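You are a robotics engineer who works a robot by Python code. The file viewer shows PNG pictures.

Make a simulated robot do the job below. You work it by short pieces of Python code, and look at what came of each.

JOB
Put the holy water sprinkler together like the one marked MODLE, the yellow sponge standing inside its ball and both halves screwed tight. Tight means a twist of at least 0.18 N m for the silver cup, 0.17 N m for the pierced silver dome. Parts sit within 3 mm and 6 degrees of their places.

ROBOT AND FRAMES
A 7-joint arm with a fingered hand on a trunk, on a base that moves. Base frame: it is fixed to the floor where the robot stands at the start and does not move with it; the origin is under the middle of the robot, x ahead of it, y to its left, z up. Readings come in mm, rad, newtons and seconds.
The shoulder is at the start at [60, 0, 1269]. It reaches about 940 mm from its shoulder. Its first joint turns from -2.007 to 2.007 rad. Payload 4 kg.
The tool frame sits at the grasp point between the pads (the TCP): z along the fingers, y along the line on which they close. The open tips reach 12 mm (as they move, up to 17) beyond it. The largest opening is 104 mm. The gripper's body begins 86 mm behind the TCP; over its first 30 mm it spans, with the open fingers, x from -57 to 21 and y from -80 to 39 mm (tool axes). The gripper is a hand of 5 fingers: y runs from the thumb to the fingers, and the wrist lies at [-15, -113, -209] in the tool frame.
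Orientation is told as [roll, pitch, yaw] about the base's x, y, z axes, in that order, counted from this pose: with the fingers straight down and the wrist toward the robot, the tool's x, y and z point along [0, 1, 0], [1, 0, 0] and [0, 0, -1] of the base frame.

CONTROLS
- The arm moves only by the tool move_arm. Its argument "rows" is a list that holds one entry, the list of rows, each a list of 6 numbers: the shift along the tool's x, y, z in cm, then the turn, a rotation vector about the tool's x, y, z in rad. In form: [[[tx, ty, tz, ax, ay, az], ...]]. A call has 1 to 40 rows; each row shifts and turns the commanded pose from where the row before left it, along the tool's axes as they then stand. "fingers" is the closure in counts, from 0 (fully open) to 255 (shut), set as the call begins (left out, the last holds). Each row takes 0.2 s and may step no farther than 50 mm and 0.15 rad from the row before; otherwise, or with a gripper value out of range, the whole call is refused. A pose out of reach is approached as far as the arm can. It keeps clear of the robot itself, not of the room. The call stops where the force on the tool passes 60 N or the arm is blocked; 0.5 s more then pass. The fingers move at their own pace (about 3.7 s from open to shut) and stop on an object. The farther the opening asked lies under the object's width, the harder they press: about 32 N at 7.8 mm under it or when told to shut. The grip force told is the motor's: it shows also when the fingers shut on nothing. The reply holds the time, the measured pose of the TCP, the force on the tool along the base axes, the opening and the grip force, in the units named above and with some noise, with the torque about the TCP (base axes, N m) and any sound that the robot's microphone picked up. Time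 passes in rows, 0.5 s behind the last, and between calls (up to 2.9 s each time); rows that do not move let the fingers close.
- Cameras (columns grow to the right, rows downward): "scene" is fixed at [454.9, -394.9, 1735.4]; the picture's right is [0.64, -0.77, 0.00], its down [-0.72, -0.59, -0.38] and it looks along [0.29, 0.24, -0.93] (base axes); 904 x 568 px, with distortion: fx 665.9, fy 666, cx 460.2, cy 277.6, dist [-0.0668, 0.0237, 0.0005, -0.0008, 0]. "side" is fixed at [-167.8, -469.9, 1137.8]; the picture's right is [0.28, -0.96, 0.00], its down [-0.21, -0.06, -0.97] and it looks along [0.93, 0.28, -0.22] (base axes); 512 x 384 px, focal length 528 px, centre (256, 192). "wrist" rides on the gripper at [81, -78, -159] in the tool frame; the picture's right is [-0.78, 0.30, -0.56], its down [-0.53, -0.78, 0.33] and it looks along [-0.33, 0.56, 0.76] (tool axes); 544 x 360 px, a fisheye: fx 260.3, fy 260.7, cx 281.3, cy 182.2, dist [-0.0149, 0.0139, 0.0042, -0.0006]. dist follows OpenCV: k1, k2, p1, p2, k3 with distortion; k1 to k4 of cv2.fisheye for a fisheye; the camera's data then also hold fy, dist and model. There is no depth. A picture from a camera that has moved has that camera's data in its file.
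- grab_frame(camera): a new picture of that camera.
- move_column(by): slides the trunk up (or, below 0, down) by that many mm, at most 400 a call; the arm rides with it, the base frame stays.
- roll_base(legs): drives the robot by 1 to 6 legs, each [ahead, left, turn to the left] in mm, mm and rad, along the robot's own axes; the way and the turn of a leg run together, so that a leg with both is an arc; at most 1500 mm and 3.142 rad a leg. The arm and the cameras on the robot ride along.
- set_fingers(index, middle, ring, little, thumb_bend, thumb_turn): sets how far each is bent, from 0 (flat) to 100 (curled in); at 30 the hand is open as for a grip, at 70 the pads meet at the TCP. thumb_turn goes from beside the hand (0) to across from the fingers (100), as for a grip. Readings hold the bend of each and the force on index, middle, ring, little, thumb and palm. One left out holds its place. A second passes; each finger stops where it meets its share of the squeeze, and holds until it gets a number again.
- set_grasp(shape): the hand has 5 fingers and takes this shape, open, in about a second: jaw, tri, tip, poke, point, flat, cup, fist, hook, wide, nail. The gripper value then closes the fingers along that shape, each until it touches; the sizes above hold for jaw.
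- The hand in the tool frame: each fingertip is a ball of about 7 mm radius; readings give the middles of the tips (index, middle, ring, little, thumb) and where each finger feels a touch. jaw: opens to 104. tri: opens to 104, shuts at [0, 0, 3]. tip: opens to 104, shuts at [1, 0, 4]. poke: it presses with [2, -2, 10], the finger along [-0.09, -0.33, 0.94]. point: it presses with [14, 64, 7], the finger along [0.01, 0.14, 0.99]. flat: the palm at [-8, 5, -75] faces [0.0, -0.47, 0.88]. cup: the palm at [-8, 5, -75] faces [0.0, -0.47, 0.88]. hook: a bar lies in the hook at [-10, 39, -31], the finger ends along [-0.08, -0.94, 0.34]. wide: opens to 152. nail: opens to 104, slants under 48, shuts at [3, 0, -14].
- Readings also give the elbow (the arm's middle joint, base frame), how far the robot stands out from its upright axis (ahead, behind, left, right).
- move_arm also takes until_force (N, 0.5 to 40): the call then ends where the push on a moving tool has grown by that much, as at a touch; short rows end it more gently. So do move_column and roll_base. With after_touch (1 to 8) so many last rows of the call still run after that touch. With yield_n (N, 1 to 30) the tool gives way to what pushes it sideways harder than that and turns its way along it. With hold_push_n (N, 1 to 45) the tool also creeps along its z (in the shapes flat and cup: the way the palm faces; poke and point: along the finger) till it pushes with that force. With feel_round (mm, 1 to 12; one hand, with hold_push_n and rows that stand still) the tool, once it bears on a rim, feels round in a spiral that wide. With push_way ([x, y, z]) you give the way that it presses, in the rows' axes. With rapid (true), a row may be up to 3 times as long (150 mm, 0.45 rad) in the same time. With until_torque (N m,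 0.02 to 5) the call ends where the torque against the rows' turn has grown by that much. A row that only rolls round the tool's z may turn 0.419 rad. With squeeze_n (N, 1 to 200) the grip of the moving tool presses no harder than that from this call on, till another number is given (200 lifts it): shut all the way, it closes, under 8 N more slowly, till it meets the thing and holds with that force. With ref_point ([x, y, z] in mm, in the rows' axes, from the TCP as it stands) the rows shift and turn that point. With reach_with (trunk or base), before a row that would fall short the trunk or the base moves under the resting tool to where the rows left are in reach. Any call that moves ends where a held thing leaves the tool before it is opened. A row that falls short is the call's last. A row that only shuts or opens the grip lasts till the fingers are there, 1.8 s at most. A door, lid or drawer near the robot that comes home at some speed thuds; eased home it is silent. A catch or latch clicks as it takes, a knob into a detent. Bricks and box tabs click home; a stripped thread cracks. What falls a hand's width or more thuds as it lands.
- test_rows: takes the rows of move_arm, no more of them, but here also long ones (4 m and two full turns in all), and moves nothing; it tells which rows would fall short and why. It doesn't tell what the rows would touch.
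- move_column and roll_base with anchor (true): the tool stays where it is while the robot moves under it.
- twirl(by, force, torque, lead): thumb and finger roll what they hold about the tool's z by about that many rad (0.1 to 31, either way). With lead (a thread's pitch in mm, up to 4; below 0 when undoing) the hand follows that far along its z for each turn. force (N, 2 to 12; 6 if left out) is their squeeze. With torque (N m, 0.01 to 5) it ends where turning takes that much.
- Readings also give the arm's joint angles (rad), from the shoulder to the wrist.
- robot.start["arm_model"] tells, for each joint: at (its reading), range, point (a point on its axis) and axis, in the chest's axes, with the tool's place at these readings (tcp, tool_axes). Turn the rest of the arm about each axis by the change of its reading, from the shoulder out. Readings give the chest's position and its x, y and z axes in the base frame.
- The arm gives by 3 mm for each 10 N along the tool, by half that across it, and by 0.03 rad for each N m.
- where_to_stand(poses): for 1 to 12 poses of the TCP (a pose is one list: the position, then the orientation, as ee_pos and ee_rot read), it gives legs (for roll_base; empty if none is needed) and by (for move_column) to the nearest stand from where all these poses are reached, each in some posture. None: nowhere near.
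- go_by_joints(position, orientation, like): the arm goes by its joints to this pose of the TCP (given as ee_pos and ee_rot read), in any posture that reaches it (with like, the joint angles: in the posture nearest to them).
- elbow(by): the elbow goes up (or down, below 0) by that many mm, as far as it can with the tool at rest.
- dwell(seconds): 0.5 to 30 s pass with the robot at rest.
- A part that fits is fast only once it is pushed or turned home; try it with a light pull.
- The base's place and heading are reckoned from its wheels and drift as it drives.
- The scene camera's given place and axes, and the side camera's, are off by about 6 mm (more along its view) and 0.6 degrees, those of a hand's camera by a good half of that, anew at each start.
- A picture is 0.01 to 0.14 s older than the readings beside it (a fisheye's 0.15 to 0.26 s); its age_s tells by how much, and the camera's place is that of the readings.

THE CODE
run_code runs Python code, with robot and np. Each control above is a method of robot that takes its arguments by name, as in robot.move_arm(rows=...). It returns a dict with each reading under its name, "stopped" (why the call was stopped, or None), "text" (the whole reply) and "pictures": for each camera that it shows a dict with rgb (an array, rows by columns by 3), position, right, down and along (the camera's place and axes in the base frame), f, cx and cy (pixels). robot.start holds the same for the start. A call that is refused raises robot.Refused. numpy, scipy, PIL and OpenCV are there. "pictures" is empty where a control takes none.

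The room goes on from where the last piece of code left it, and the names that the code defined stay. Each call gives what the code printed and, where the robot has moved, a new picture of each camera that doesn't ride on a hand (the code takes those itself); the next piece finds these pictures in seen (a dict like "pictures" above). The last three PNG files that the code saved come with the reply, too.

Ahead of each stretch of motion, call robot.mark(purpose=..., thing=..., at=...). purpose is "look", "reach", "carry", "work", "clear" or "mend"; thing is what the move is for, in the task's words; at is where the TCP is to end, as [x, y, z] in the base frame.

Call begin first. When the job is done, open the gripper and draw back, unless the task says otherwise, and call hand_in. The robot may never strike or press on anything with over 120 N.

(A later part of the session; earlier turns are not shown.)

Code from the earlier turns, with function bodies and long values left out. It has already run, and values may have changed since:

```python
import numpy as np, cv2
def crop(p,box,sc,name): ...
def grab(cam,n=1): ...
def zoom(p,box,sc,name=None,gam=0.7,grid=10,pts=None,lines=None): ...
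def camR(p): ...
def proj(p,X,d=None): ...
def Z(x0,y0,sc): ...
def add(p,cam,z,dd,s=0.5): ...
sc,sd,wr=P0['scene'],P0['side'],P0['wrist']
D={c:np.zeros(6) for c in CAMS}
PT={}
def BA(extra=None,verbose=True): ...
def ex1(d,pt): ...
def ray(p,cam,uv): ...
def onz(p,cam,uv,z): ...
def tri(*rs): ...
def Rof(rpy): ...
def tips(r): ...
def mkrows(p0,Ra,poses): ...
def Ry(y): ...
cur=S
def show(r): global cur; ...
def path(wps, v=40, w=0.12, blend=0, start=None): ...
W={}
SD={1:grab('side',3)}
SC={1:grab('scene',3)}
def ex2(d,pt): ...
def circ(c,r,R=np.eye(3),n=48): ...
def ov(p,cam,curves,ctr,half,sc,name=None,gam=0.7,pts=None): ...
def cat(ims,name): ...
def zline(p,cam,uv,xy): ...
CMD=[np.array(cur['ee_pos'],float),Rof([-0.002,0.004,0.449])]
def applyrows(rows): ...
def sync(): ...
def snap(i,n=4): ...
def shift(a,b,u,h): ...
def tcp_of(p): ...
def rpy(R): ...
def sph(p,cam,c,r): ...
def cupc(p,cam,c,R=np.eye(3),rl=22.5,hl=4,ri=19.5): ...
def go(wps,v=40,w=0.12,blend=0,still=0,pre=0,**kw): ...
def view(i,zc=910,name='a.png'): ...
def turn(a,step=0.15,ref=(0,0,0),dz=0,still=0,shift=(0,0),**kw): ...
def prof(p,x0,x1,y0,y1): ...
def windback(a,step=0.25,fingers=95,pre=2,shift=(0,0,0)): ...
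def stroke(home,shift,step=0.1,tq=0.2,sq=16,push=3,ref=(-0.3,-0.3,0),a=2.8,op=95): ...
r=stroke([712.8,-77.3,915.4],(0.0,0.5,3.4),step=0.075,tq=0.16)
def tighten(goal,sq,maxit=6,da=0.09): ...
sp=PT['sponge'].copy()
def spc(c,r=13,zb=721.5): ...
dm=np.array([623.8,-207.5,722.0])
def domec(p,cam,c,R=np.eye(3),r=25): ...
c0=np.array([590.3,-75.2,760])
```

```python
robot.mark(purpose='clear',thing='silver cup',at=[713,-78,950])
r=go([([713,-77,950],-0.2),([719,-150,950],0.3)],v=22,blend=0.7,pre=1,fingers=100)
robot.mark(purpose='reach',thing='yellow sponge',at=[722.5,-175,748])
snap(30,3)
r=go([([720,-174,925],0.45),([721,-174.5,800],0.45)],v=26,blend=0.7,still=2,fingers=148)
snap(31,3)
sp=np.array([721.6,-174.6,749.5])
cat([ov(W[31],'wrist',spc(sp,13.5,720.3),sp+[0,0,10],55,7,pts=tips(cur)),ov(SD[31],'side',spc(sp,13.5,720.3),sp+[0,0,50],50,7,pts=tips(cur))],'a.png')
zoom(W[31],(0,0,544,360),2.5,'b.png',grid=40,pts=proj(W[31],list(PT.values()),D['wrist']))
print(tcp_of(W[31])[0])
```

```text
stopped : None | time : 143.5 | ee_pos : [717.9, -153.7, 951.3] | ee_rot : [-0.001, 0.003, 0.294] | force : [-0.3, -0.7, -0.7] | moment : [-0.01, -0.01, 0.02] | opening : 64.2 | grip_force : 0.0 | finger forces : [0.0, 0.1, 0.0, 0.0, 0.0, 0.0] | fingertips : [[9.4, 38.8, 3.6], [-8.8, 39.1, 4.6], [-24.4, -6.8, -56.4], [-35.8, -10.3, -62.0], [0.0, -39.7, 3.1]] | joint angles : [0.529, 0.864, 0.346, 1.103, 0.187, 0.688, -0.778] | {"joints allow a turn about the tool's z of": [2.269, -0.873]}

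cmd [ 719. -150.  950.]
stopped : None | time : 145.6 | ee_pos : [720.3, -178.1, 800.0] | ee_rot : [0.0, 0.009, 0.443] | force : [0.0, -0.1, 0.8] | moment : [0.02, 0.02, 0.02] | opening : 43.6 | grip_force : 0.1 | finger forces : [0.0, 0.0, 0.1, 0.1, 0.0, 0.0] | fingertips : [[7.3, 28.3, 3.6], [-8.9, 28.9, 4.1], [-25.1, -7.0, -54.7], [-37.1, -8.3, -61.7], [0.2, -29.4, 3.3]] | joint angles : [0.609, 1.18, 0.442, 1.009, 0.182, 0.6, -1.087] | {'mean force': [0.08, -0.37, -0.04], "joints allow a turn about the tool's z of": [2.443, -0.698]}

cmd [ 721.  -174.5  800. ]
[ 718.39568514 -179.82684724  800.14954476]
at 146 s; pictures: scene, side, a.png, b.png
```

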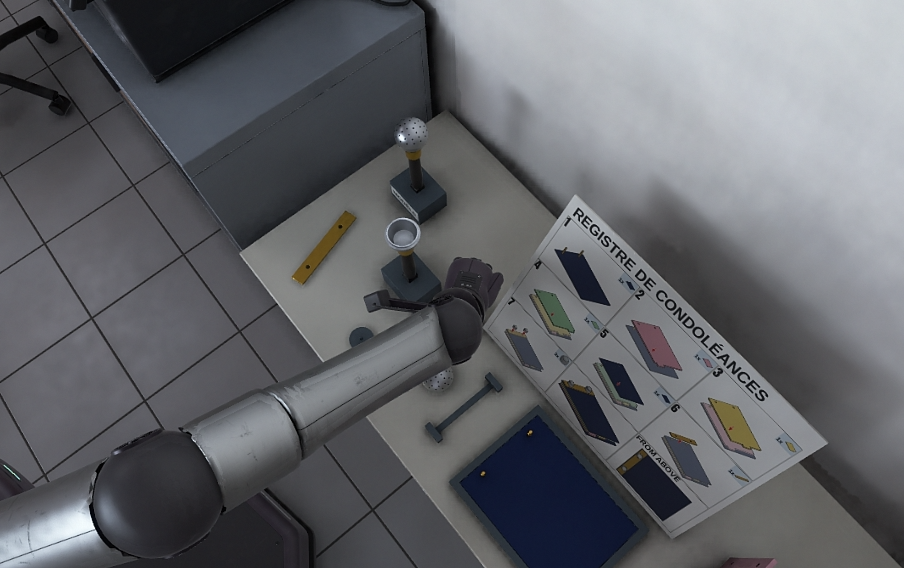

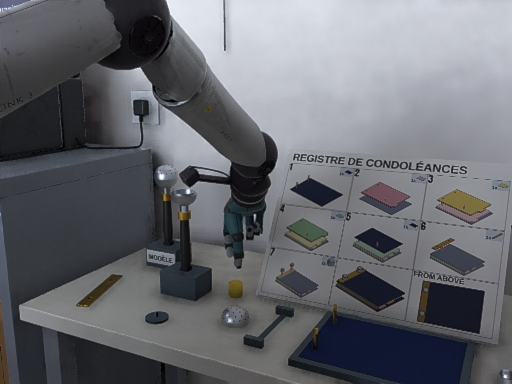

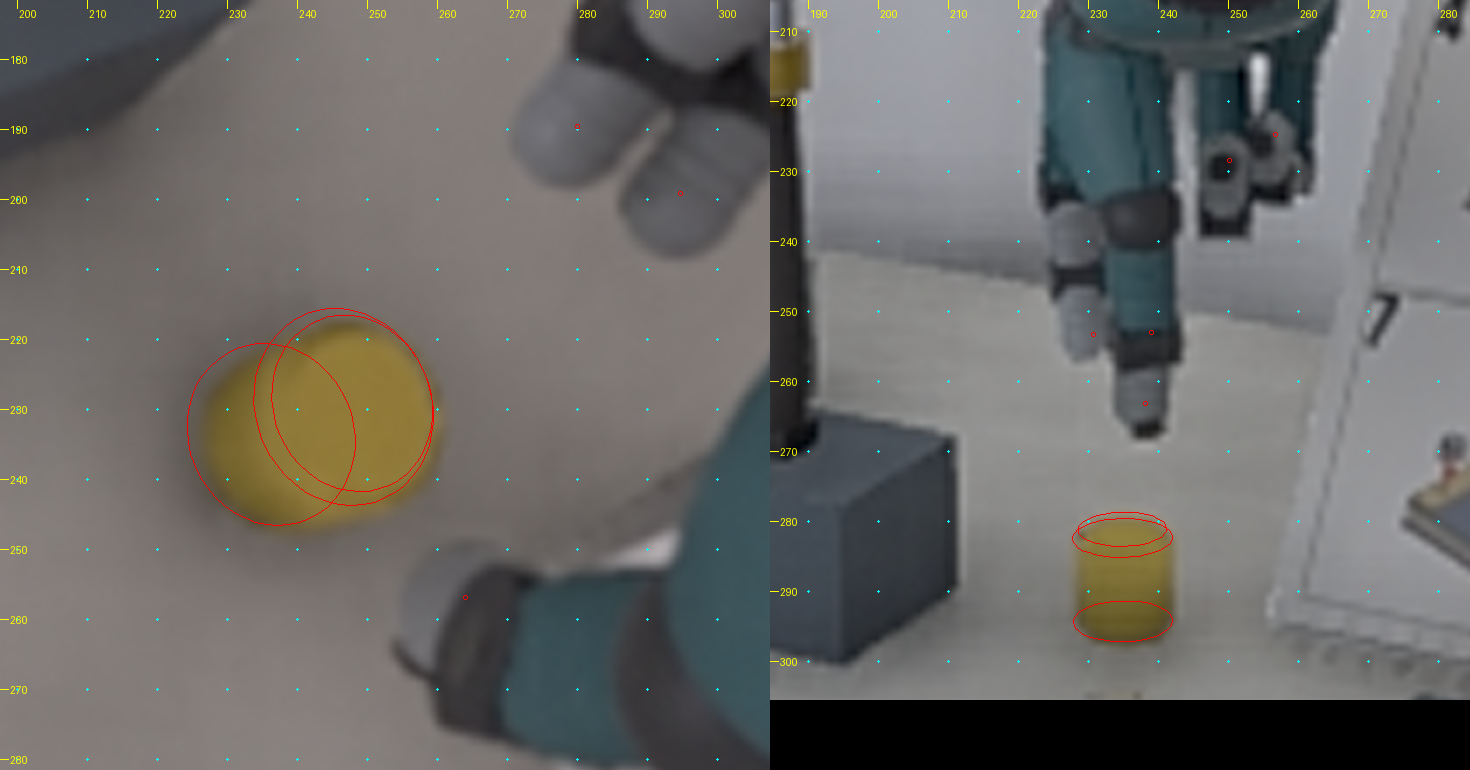

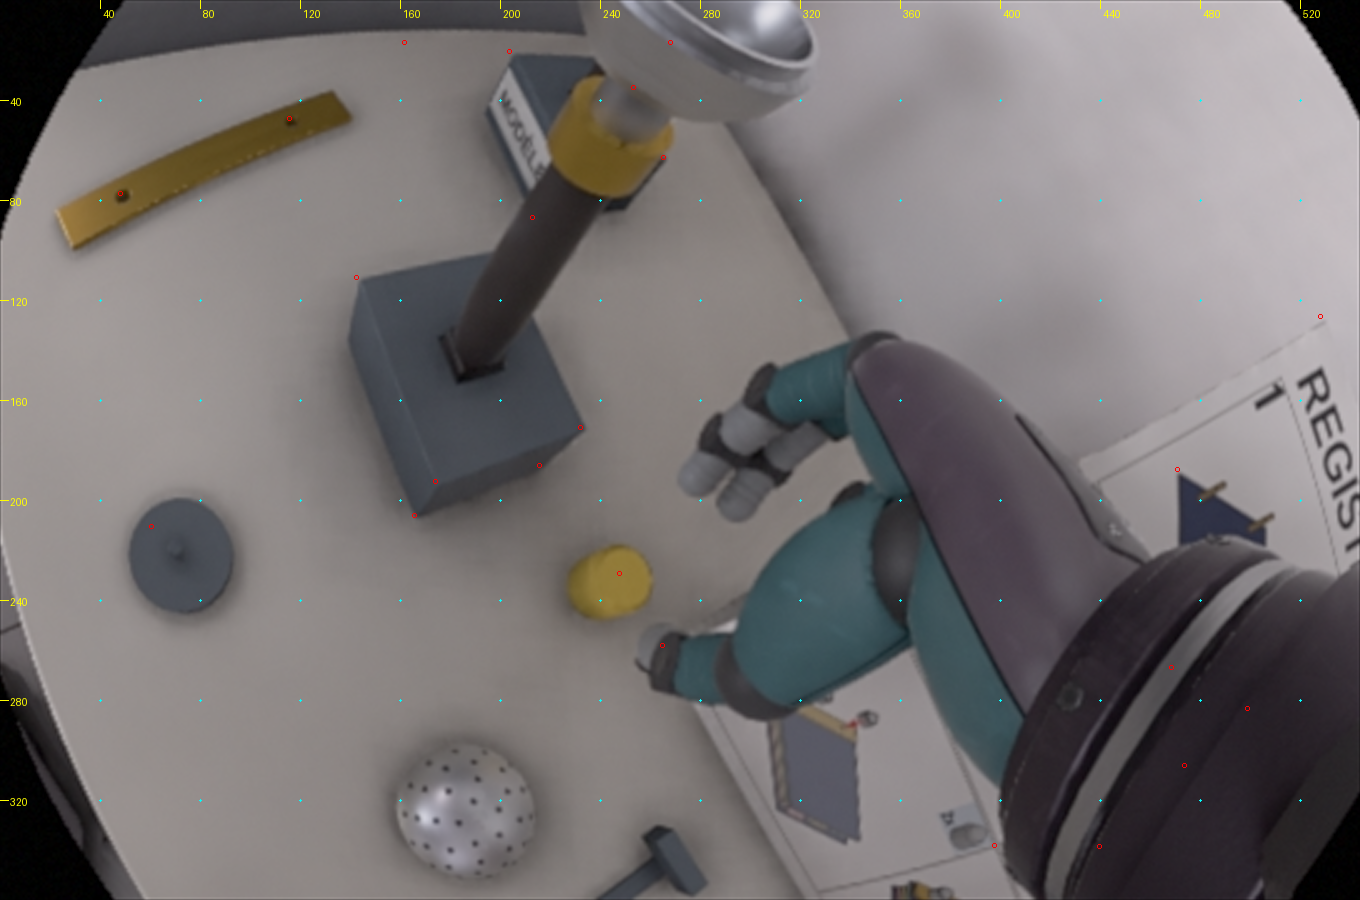

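```python
t=CMD[0]+[2.0,2.8,0]
r=go([([t[0],t[1],780],0.55),([t[0],t[1],747.3],0.55)],v=10,blend=0.7,still=2,until_force=3)
snap(32,3)
cat([ov(W[32],'wrist',spc(sp,13.5,720.3),sp,55,7,pts=tips(cur)),ov(SD[32],'side',spc(sp,13.5,720.3),sp+[0,0,25],35,10,pts=tips(cur))],'a.png')
print(tcp_of(W[32])[0])
```

```text
stopped : None | time : 148.4 | ee_pos : [720.9, -175.3, 746.6] | ee_rot : [0.003, 0.006, 0.537] | force : [-0.6, 0.2, -0.4] | moment : [-0.01, 0.03, 0.03] | opening : 43.6 | grip_force : 0.0 | finger forces : [0.0, 0.0, 0.0, 0.0, 0.0, 0.1] | fingertips : [[7.3, 28.3, 3.6], [-8.9, 28.9, 4.1], [-25.1, -7.0, -54.7], [-37.1, -8.3, -61.7], [0.2, -29.4, 3.3]] | joint angles : [0.618, 1.318, 0.485, 0.915, 0.161, 0.63, -1.215] | {'mean force': [0.02, -0.04, 0.07], "joints allow a turn about the tool's z of": [2.443, -0.524]}

cmd [ 723.  -171.7  747.3]
[ 719.90317209 -176.41482505  746.93087   ]
at 148 s; pictures: scene, side, a.png
```

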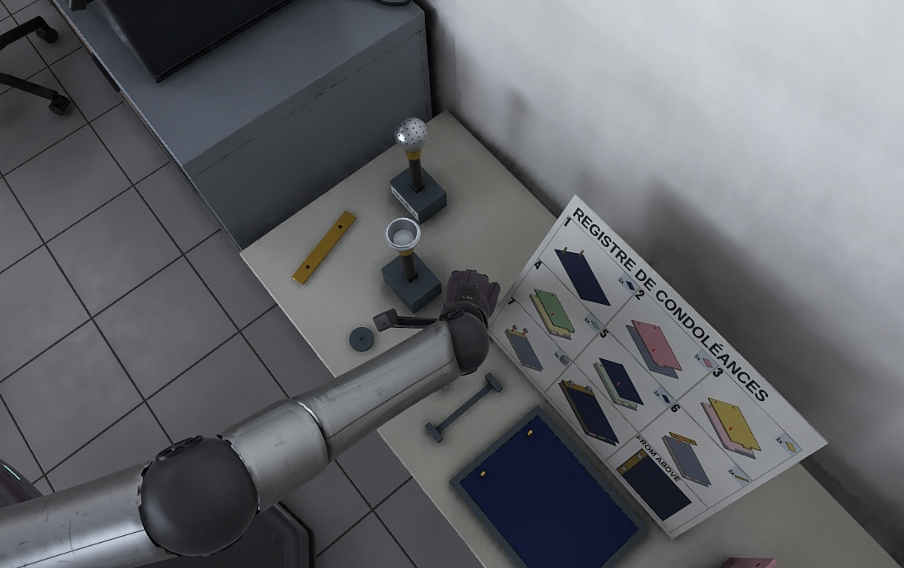

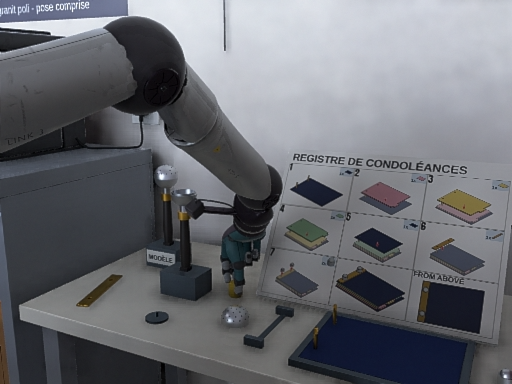

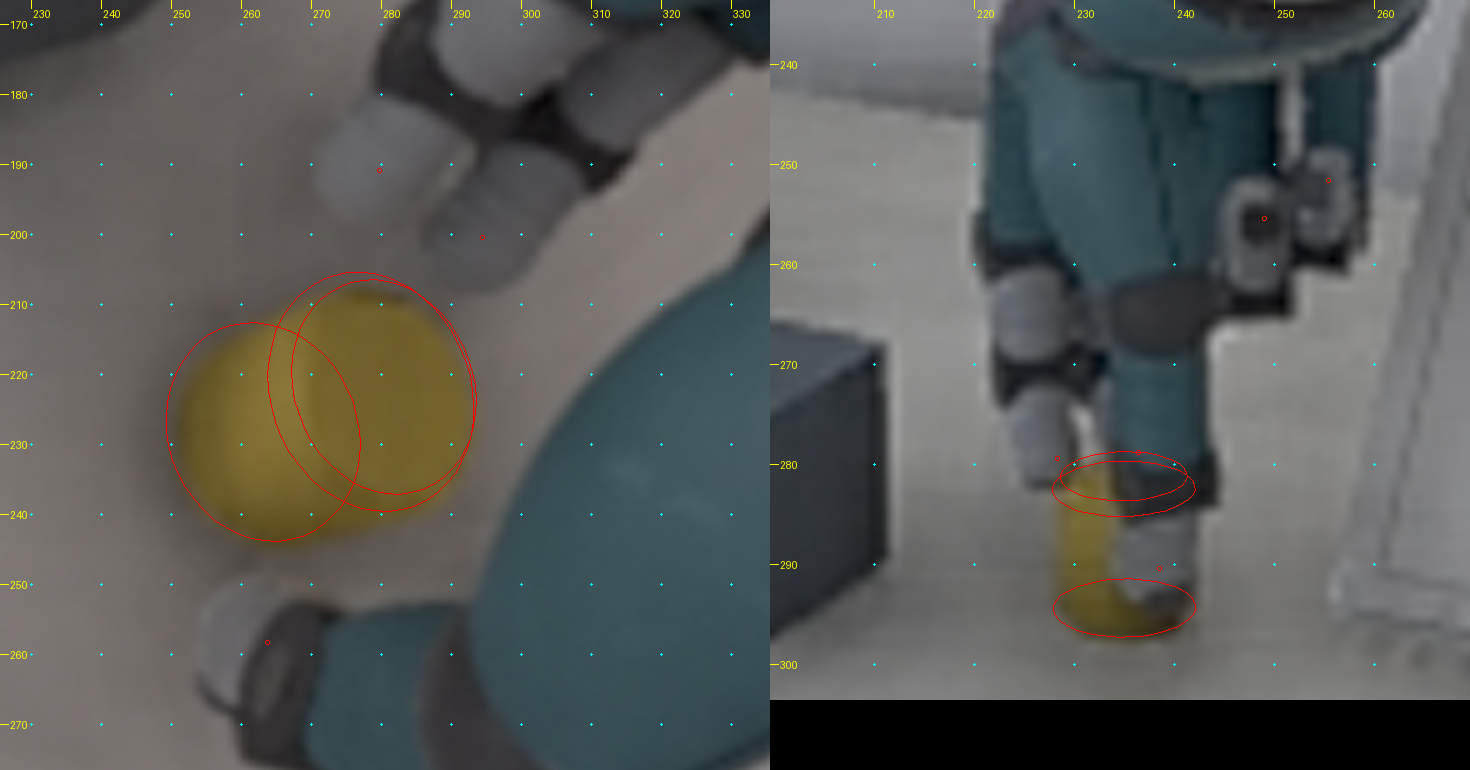

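```python
CMD[0]=np.array([721.0,-175.5,746.8]); CMD[1]=Rof([0.002,0.006,0.538])
r=go([],still=2,fingers=255,squeeze_n=5)
snap(33,2)
if r['grip_force']>3 and r['opening']>12:
    robot.mark(purpose='carry',thing='yellow sponge',at=[712.7,-77.5,930])
    r=go([([720,-174,800],0.54),([718,-165,965],0.54),([713,-85,978],0.54),([712.7,-77.5,962],0.54)],v=30,blend=0.8,still=2)
    snap(34,4)
    ce=np.array([712.7,-77.7,916.0]); s34=np.array(cur['ee_pos'])+[0,0,2.7]
    cv=spc(s34,13.5,s34[2]-29)
    cat([ov(W[34],'wrist',cupc(W[34],'wrist',ce)[:2]+cv,ce+[0,0,25],52,7),ov(SD[34],'side',cupc(sd,'side',ce)+cv,ce+[0,0,15],30,12)],'a.png')
    cat([zoom(W[33],(225,178,315,268),8),zoom(W[34],(215,178,305,268),8)],'b.png')
```

```text
stopped : None | time : 150.6 | ee_pos : [720.9, -175.2, 747.0] | ee_rot : [0.003, 0.006, 0.537] | force : [-0.1, 0.5, 1.2] | moment : [0.01, 0.0, -0.01] | opening : 18.7 | grip_force : 4.4 | finger forces : [1.1, 2.4, 0.0, 0.0, 3.5, 0.0] | fingertips : [[9.8, 16.2, 4.7], [-8.1, 16.2, 4.1], [-24.4, -6.7, -60.4], [-36.5, -7.8, -66.9], [0.1, -19.2, 3.0]] | joint angles : [0.618, 1.318, 0.485, 0.915, 0.161, 0.63, -1.215] | {'mean force': [0.21, -0.15, 0.03], 'touch': [[5.7, 11.1, 4.0], [-5.5, 11.2, 4.0], None, None, [0.1, -13.7, 2.8]], "joints allow a turn about the tool's z of": [2.443, -0.524]}

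cmd [ 721.  -175.5  746.8]
stopped : None | time : 153.9 | ee_pos : [711.2, -77.1, 962.4] | ee_rot : [0.006, -0.002, 0.545] | force : [0.0, 0.4, -0.2] | moment : [0.0, 0.05, 0.0] | opening : 21.2 | grip_force : 5.2 | finger forces : [1.4, 2.7, 0.0, 0.0, 4.4, 0.0] | fingertips : [[7.7, 16.3, 2.9], [-9.5, 14.9, 4.0], [-24.8, -5.2, -64.3], [-36.7, -6.3, -70.2], [0.1, -19.2, 3.0]] | joint angles : [0.511, 0.852, 0.471, 1.126, 0.162, 0.763, -0.908] | {'mean force': [-0.22, 0.24, -0.12], 'touch': [[4.7, 11.1, 2.3], [-6.2, 10.1, 3.1], None, None, [-0.2, -14.2, 3.3]], "joints allow a turn about the tool's z of": [2.443, -0.873]}

cmd [712.7 -77.5 962. ]
at 154 s; pictures: scene, side, a.png, b.png
```

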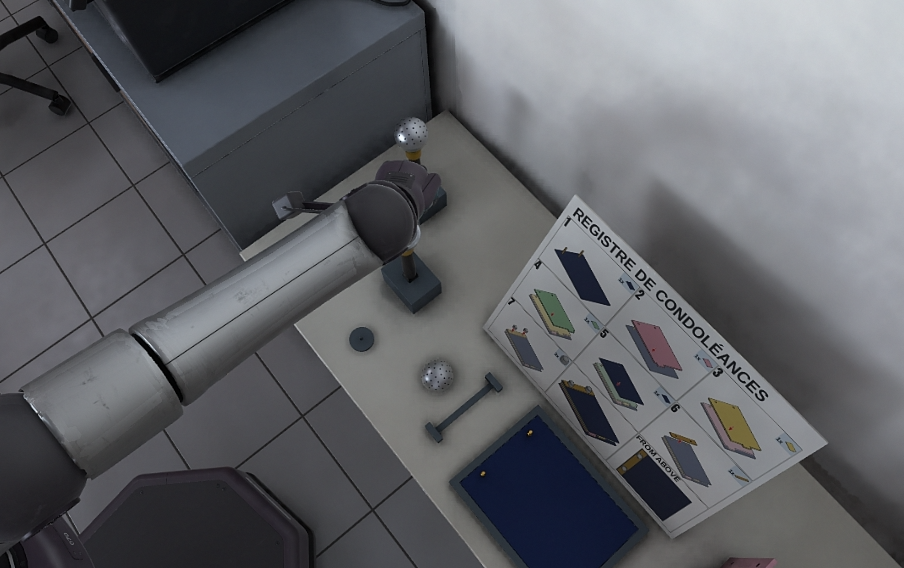

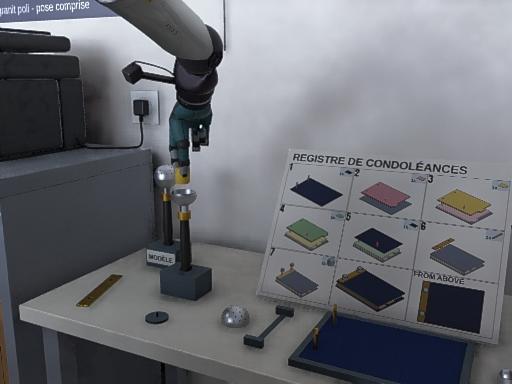

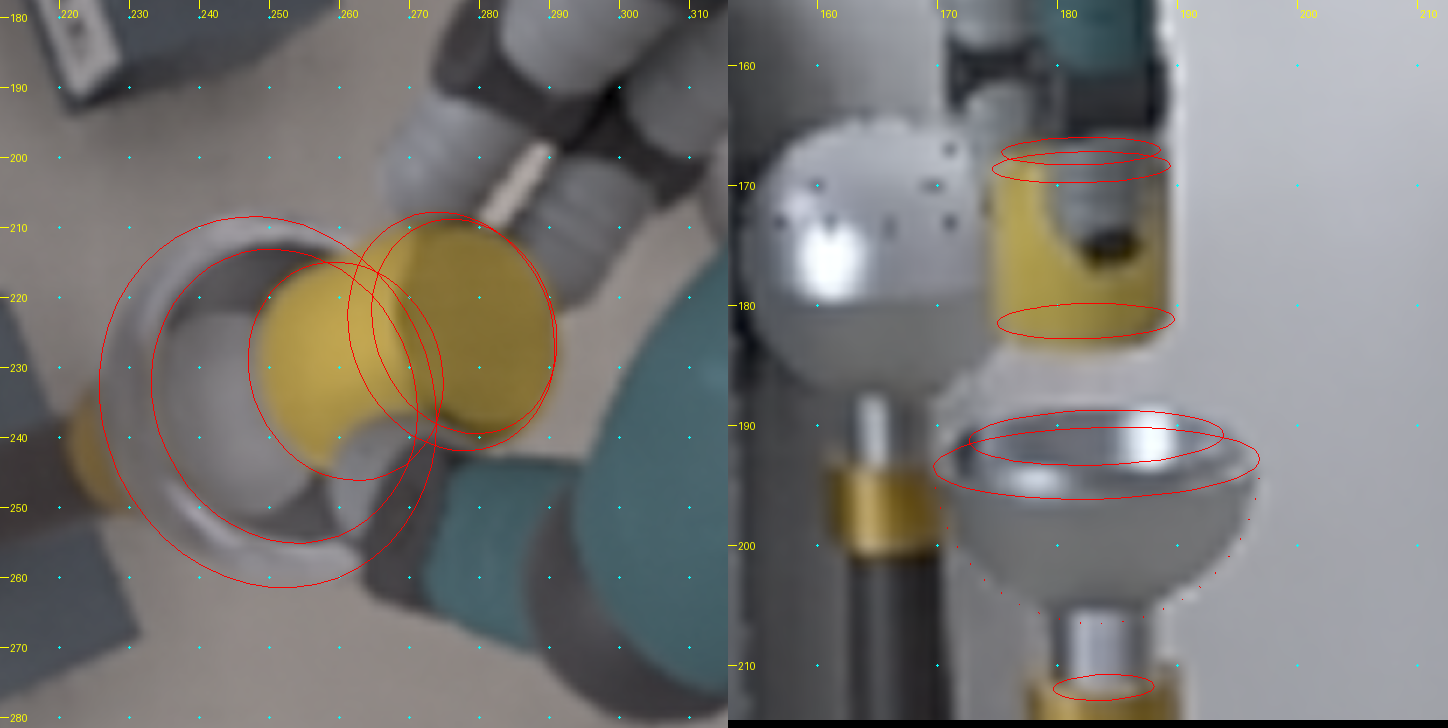

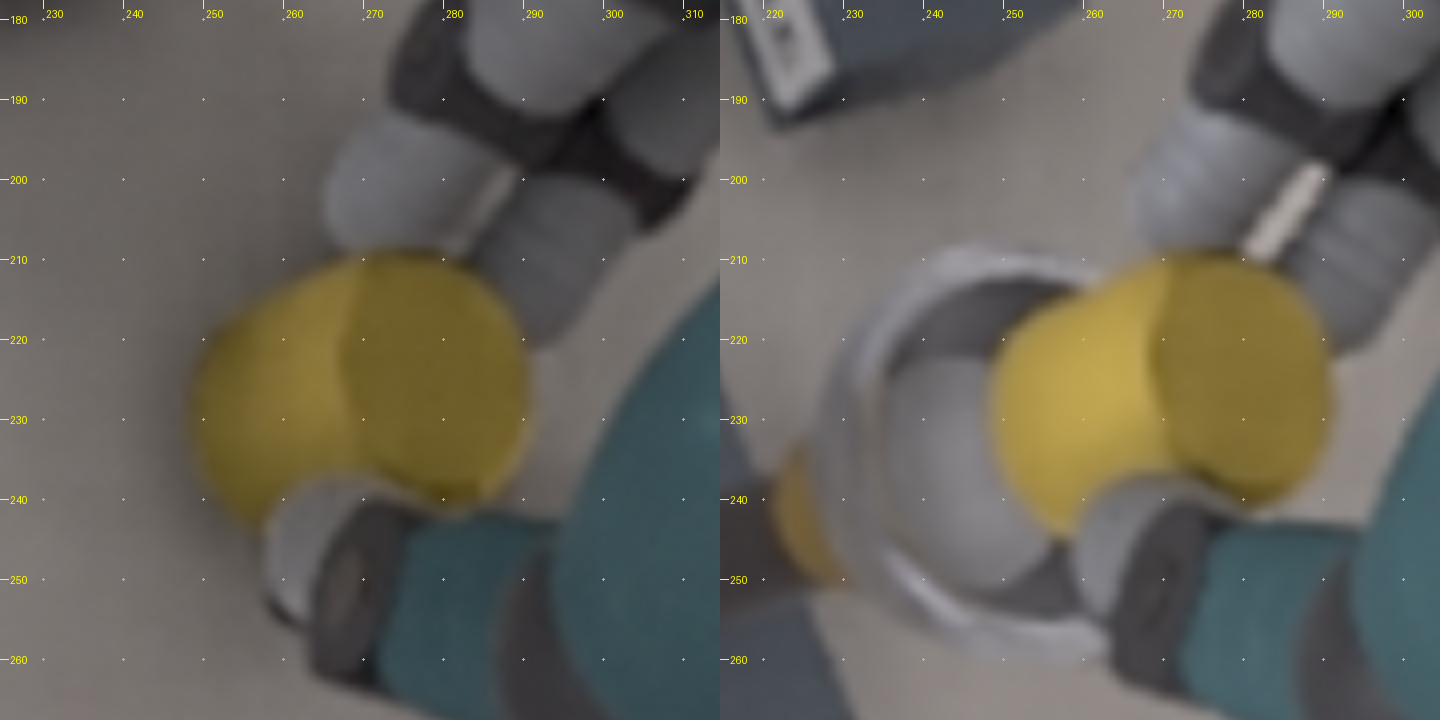

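```python
t=CMD[0]+[1.2,-0.3,0]
r=go([([t[0],t[1],950],0.54),([t[0],t[1],936],0.54)],v=8,blend=0.5)
snap(35,3)
r=go([([t[0],t[1],925],0.54)],v=1.5,until_force=2.5)
snap(36,3); view(35,name='a.png'); view(36,name='b.png')
```

```text
stopped : None | time : 155.3 | ee_pos : [712.6, -76.6, 937.5] | ee_rot : [-0.003, -0.002, 0.546] | force : [-0.3, -1.0, 0.2] | moment : [0.02, -0.02, 0.02] | opening : 21.1 | grip_force : 5.0 | finger forces : [1.5, 2.8, 0.1, 0.0, 4.3, 0.0] | fingertips : [[7.7, 16.3, 2.9], [-9.5, 14.9, 4.0], [-24.8, -5.2, -64.3], [-36.7, -6.3, -70.2], [0.1, -19.2, 3.0]] | joint angles : [0.511, 0.885, 0.471, 1.15, 0.159, 0.707, -0.93] | {'touch': [[4.8, 10.7, 2.6], [-5.9, 9.6, 4.5], None, None, [-0.4, -14.3, 2.9]], "joints allow a turn about the tool's z of": [2.618, -0.873]}

cmd [713.9 -77.8 936. ]
stopped : stopped in row 9: the force on the tool changed by as much as was asked; the commanded pose now lies on the row's line, as far along as the tool got | time : 157.8 | ee_pos : [713.4, -77.0, 928.3] | ee_rot : [-0.003, -0.002, 0.546] | force : [0.4, 0.3, 0.3] | moment : [0.0, -0.04, 0.0] | opening : 21.1 | grip_force : 4.6 | finger forces : [1.5, 3.0, 0.0, 0.0, 4.5, 0.0] | fingertips : [[7.7, 16.3, 2.9], [-9.5, 14.9, 4.0], [-24.8, -5.2, -64.3], [-36.7, -6.3, -70.2], [0.1, -19.2, 3.0]] | joint angles : [0.515, 0.895, 0.473, 1.161, 0.159, 0.688, -0.939] | {'touch': [[4.8, 10.8, 2.8], [-6.4, 10.1, 4.3], None, None, [0.1, -14.2, 3.0]], "joints allow a turn about the tool's z of": [2.618, -0.873], 'stopped in row 9': "the force on the tool changed by as much as was asked; the commanded pose now lies on the row's line, as far along as the tool got"}

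cmd [713.4 -77.  928.3]
at 158 s; pictures: scene, side, a.png, b.png
```

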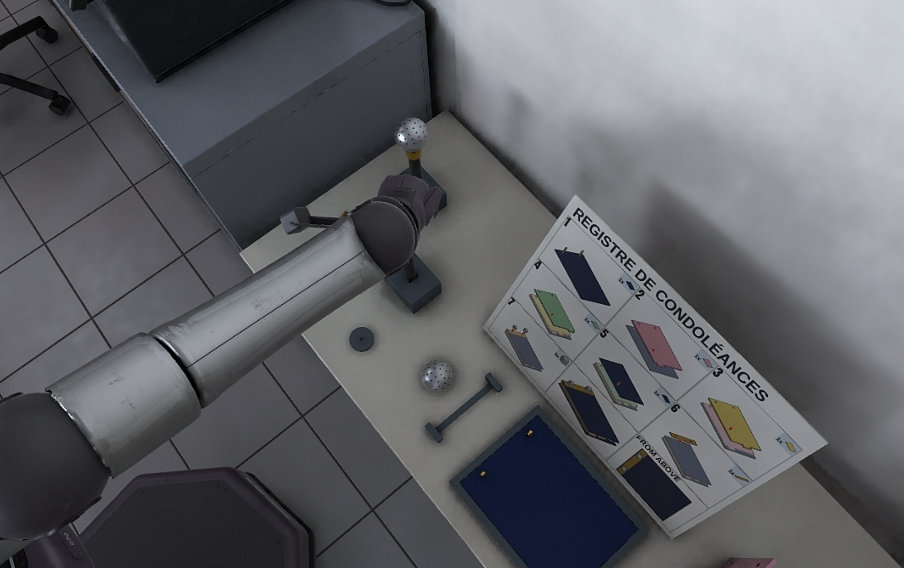

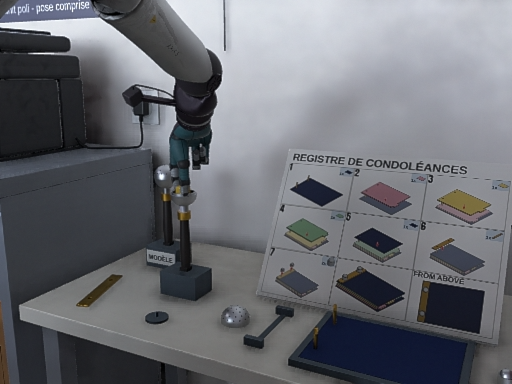

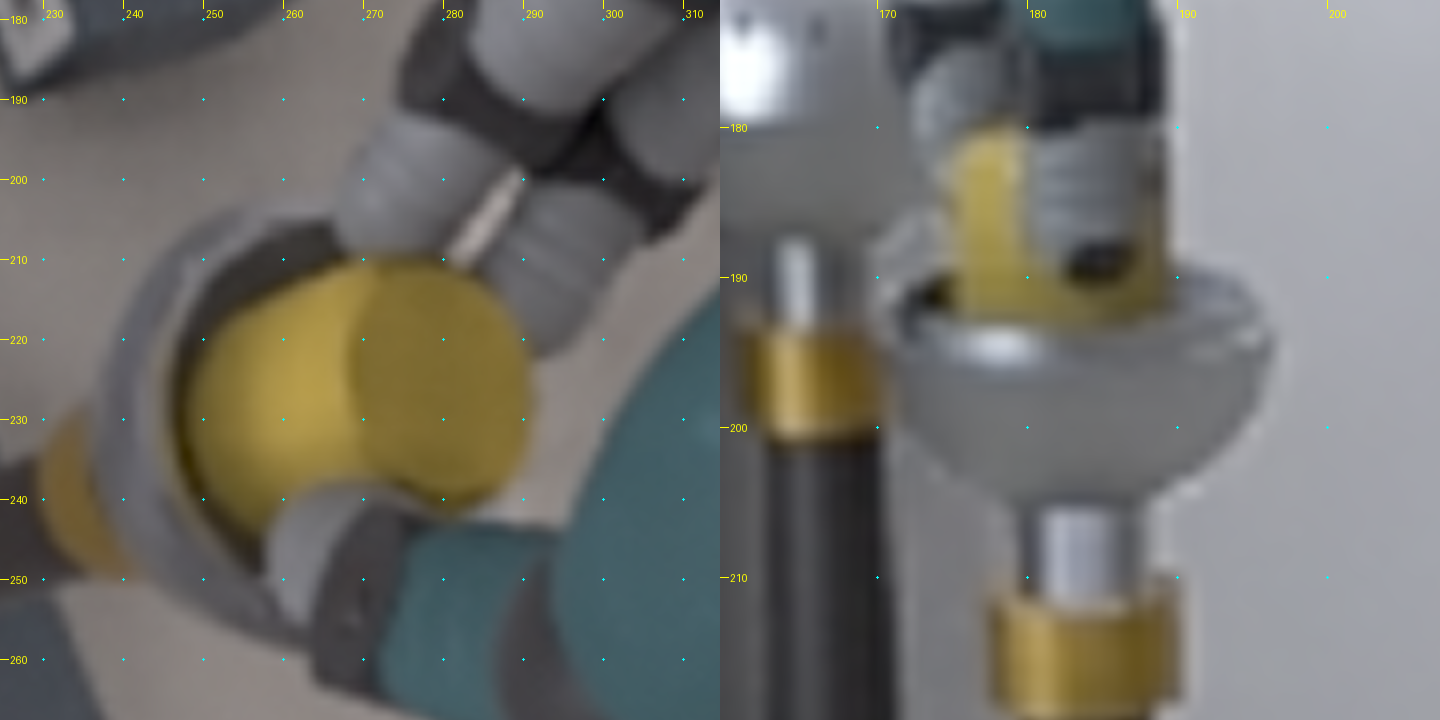

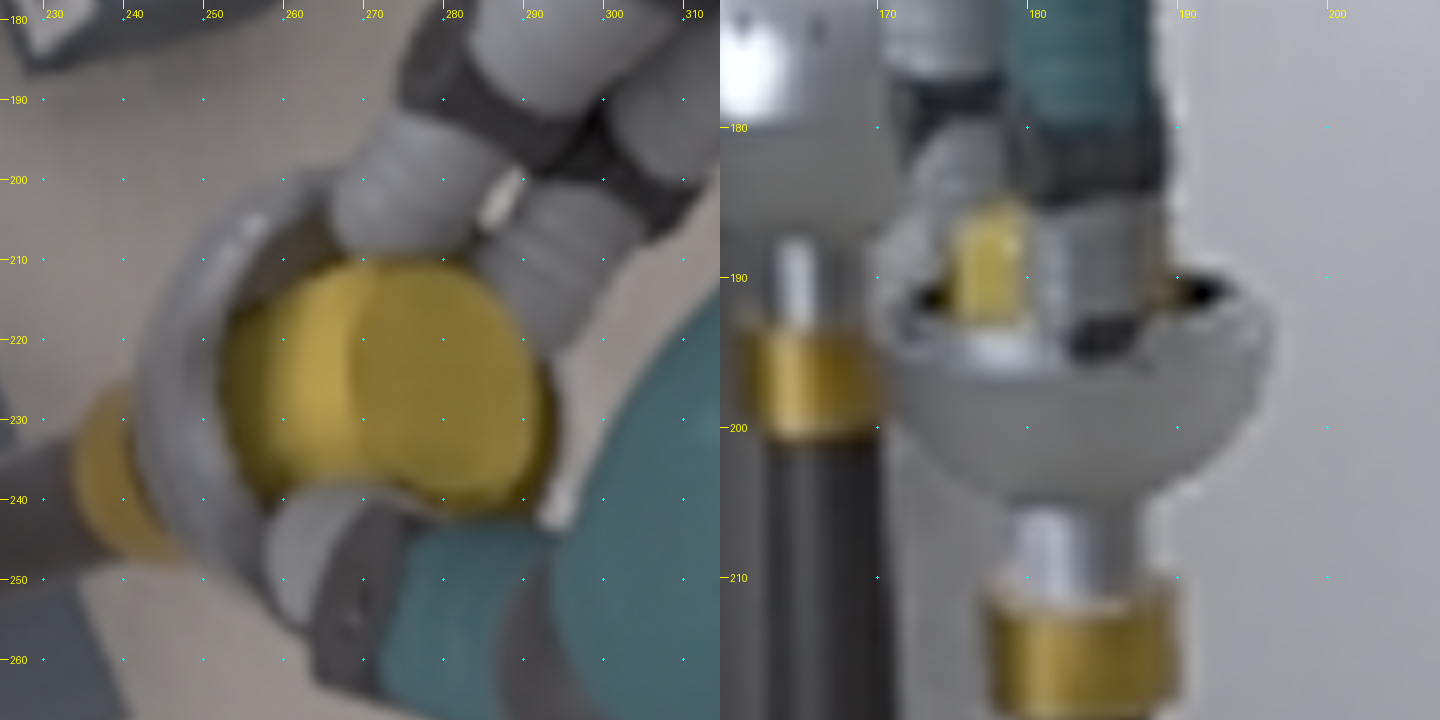

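```python
r=go([(CMD[0]+[0.3,-0.9,0.1],CMD[1])])
robot.mark(purpose='clear',thing='yellow sponge',at=[713.5,-78,965])
r=go([],still=1,fingers=165)
robot.mark(purpose='reach',thing='pierced silver dome',at=[623.8,-207.5,732])
r=go([([713.5,-78,972],0.56),([640,-185,960],0.8),([623.8,-207.5,860],0.8),([623.8,-207.5,785],0.8)],v=28,blend=0.8,still=2,fingers=78)
snap(37,4)
dm=np.array([623.8,-207.5,721.0])
cat([ov(W[37],'wrist',domec(W[37],'wrist',dm),dm+[0,0,20],55,7,pts=tips(cur)),ov(SD[37],'side',domec(sd,'side',dm),dm+[0,0,35],35,10,pts=tips(cur))],'a.png')
ce=np.array([712.7,-77.5,916.0]); cv=spc(ce+[0,0,14.5],13.5,901)[:2]
cat([ov(p,cam,cupc(p,cam,ce)[:2]+cv,ce,h,s_) for p,cam,h,s_ in [(SC[37],'scene',24,10),(SD[37],'side',20,12),(W[37],'wrist',48,5)]],'b.png')
cat([ov(p,cam,[],ce,h,s_) for p,cam,h,s_ in [(SC[37],'scene',24,10),(SD[37],'side',20,12),(W[37],'wrist',48,5)]],'c.png')
print(tcp_of(W[37])[0])
```

```text
stopped : None | time : 158.4 | ee_pos : [712.1, -76.6, 927.8] | ee_rot : [-0.003, -0.002, 0.546] | force : [-1.1, -0.2, 1.2] | moment : [-0.03, 0.03, 0.0] | opening : 21.1 | grip_force : 5.1 | finger forces : [1.5, 2.8, 0.1, 0.0, 5.2, 0.0] | fingertips : [[7.7, 16.3, 2.9], [-9.5, 14.9, 4.0], [-24.8, -5.2, -64.3], [-36.7, -6.3, -70.2], [0.1, -19.2, 3.0]] | joint angles : [0.515, 0.899, 0.473, 1.157, 0.159, 0.689, -0.939] | {'touch': [[4.8, 10.4, 2.9], [-5.9, 10.1, 3.6], None, None, [0.3, -16.0, 4.7]], "joints allow a turn about the tool's z of": [2.618, -0.873]}

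cmd [713.7 -77.9 928.4]
stopped : None | time : 159.8 | ee_pos : [712.0, -76.7, 927.3] | ee_rot : [-0.003, -0.002, 0.546] | force : [0.2, 0.5, 0.9] | moment : [-0.03, 0.01, 0.0] | opening : 38.1 | grip_force : 0.1 | finger forces : [0.0, 0.2, 0.1, 0.0, 0.0, 0.0] | fingertips : [[7.2, 24.7, 3.6], [-9.0, 26.1, 4.6], [-25.0, -5.8, -56.9], [-36.3, -7.9, -62.6], [-0.4, -27.1, 3.3]] | joint angles : [0.515, 0.899, 0.473, 1.157, 0.159, 0.688, -0.941] | {'mean force': [0.07, -0.09, 0.34], "joints allow a turn about the tool's z of": [2.618, -0.873]}

cmd [713.7 -77.9 928.4]
stopped : None | time : 163.4 | ee_pos : [623.0, -207.6, 784.4] | ee_rot : [0.004, -0.002, 0.8] | force : [-0.5, -0.2, -0.1] | moment : [0.0, 0.01, 0.02] | opening : 71.2 | grip_force : 0.1 | finger forces : [0.1, 0.0, 0.0, 0.0, 0.0, 0.0] | fingertips : [[8.3, 42.5, 4.2], [-9.0, 42.8, 3.8], [-25.3, -7.0, -56.7], [-36.3, -7.9, -62.6], [0.4, -44.2, 2.5]] | joint angles : [0.864, 1.168, 0.585, 1.19, 0.159, 0.764, -1.543] | {'mean force': [0.73, -0.31, -0.57], "joints allow a turn about the tool's z of": [3.665, -1.222]}

cmd [ 623.8 -207.5  785. ]
[ 622.22568056 -208.57862652  783.51756143]
at 163 s; pictures: scene, side, a.png, b.png, c.png
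```

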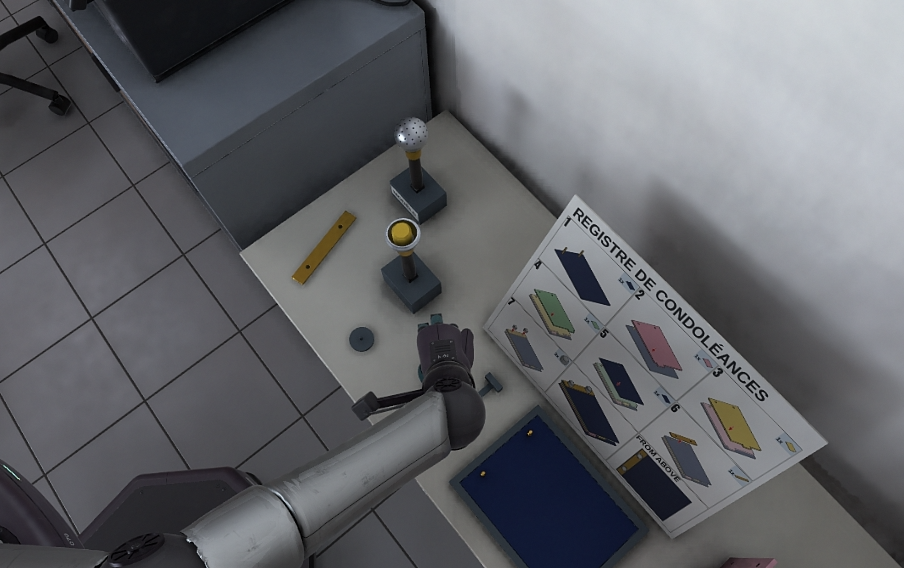

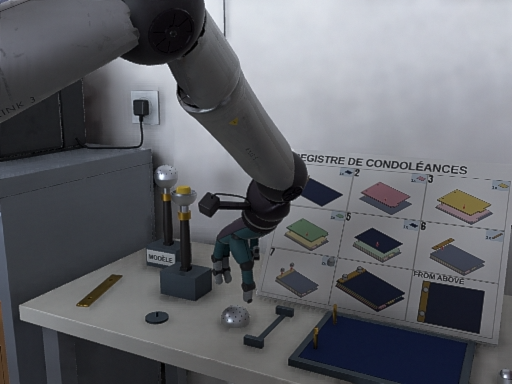

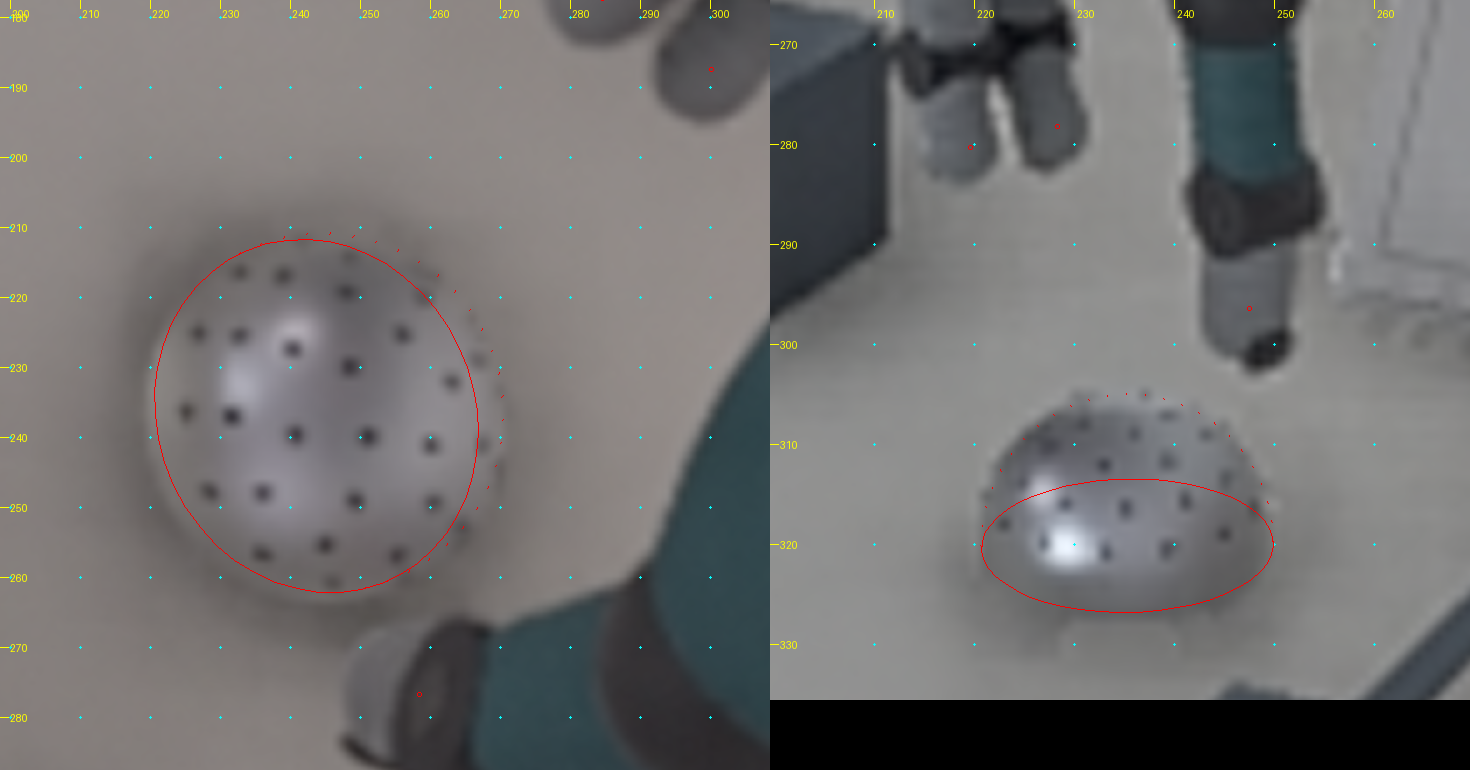

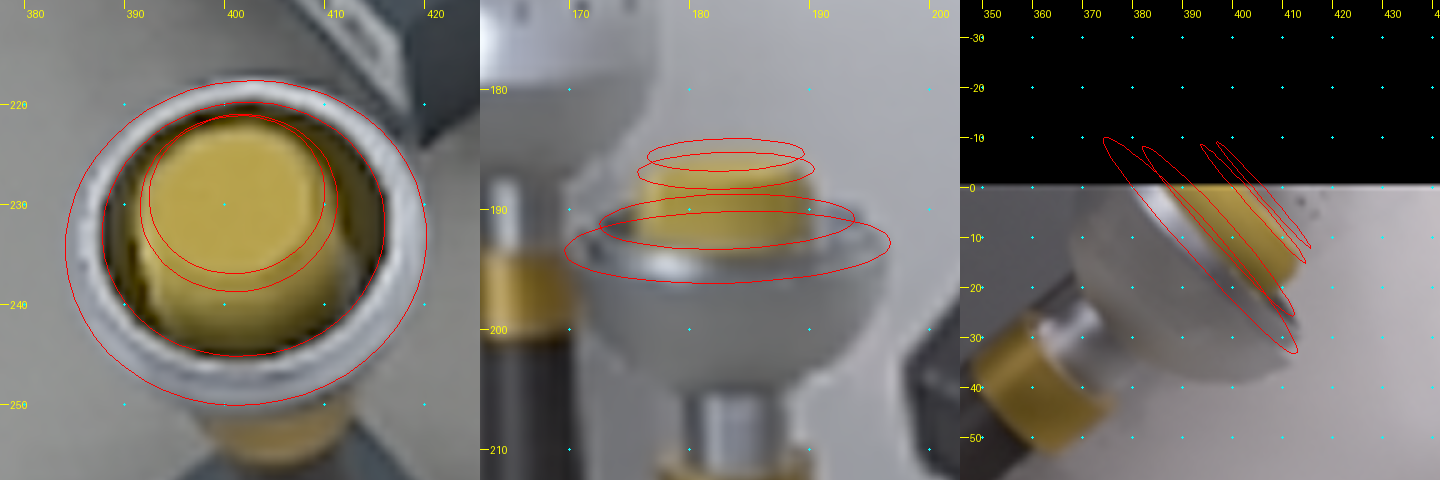

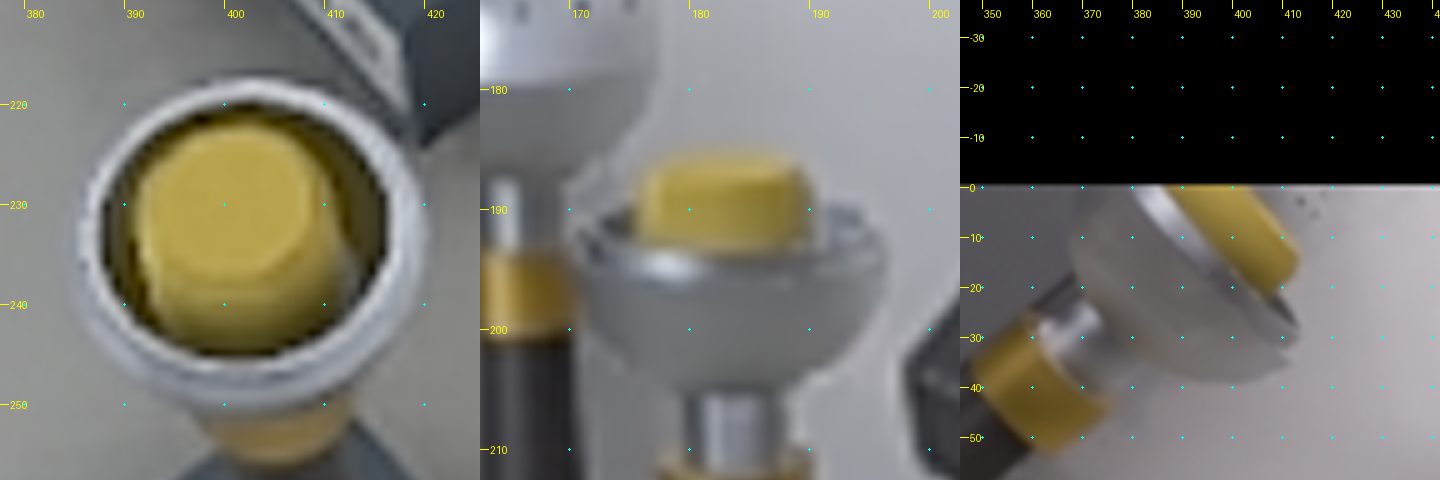

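```python
t=CMD[0]+[0.2,-0.3,0]
r=go([([t[0],t[1],738],0.8)],v=14)
r=go([([t[0],t[1],727.5],0.8)],v=1.3,until_force=2.5)
snap(38,3)
cat([ov(W[38],'wrist',domec(W[38],'wrist',dm),dm+[0,0,10],55,7,pts=tips(cur)),ov(SD[38],'side',domec(sd,'side',dm),dm+[0,0,15],35,10,pts=tips(cur))],'a.png')
```

```text
stopped : None | time : 164.8 | ee_pos : [622.3, -207.1, 737.0] | ee_rot : [0.004, -0.002, 0.798] | force : [-0.6, -0.1, 0.0] | moment : [0.0, -0.01, -0.02] | opening : 71.2 | grip_force : 0.0 | finger forces : [0.0, 0.0, 0.0, 0.0, 0.0, 0.0] | fingertips : [[8.3, 42.5, 4.2], [-9.0, 42.8, 3.8], [-25.3, -7.0, -56.7], [-36.3, -7.9, -62.6], [0.4, -44.2, 2.5]] | joint angles : [0.855, 1.265, 0.579, 1.155, 0.148, 0.717, -1.585] | {"joints allow a turn about the tool's z of": [1.396, -1.047]}

cmd [ 624.  -207.8  738. ]
stopped : stopped in row 8: the force on the tool changed by as much as was asked; the commanded pose now lies on the row's line, as far along as the tool got | time : 166.9 | ee_pos : [622.8, -206.7, 732.0] | ee_rot : [0.005, -0.005, 0.797] | force : [0.0, -0.5, 1.7] | moment : [0.03, -0.04, -0.05] | opening : 71.2 | grip_force : 0.1 | finger forces : [0.0, 1.7, 0.0, 0.1, 0.0, 0.0] | fingertips : [[8.3, 42.5, 4.2], [-8.2, 42.8, 4.5], [-25.3, -7.0, -56.7], [-36.3, -7.9, -62.6], [0.4, -44.2, 2.5]] | joint angles : [0.855, 1.278, 0.581, 1.15, 0.147, 0.71, -1.59] | {'touch': [None, [-13.1, 43.5, 11.6], None, None, None], "joints allow a turn about the tool's z of": [1.396, -1.047], 'stopped in row 8': "the force on the tool changed by as much as was asked; the commanded pose now lies on the row's line, as far along as the tool got"}

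cmd [ 622.8 -206.7  732. ]
at 167 s; pictures: scene, side, a.png
```

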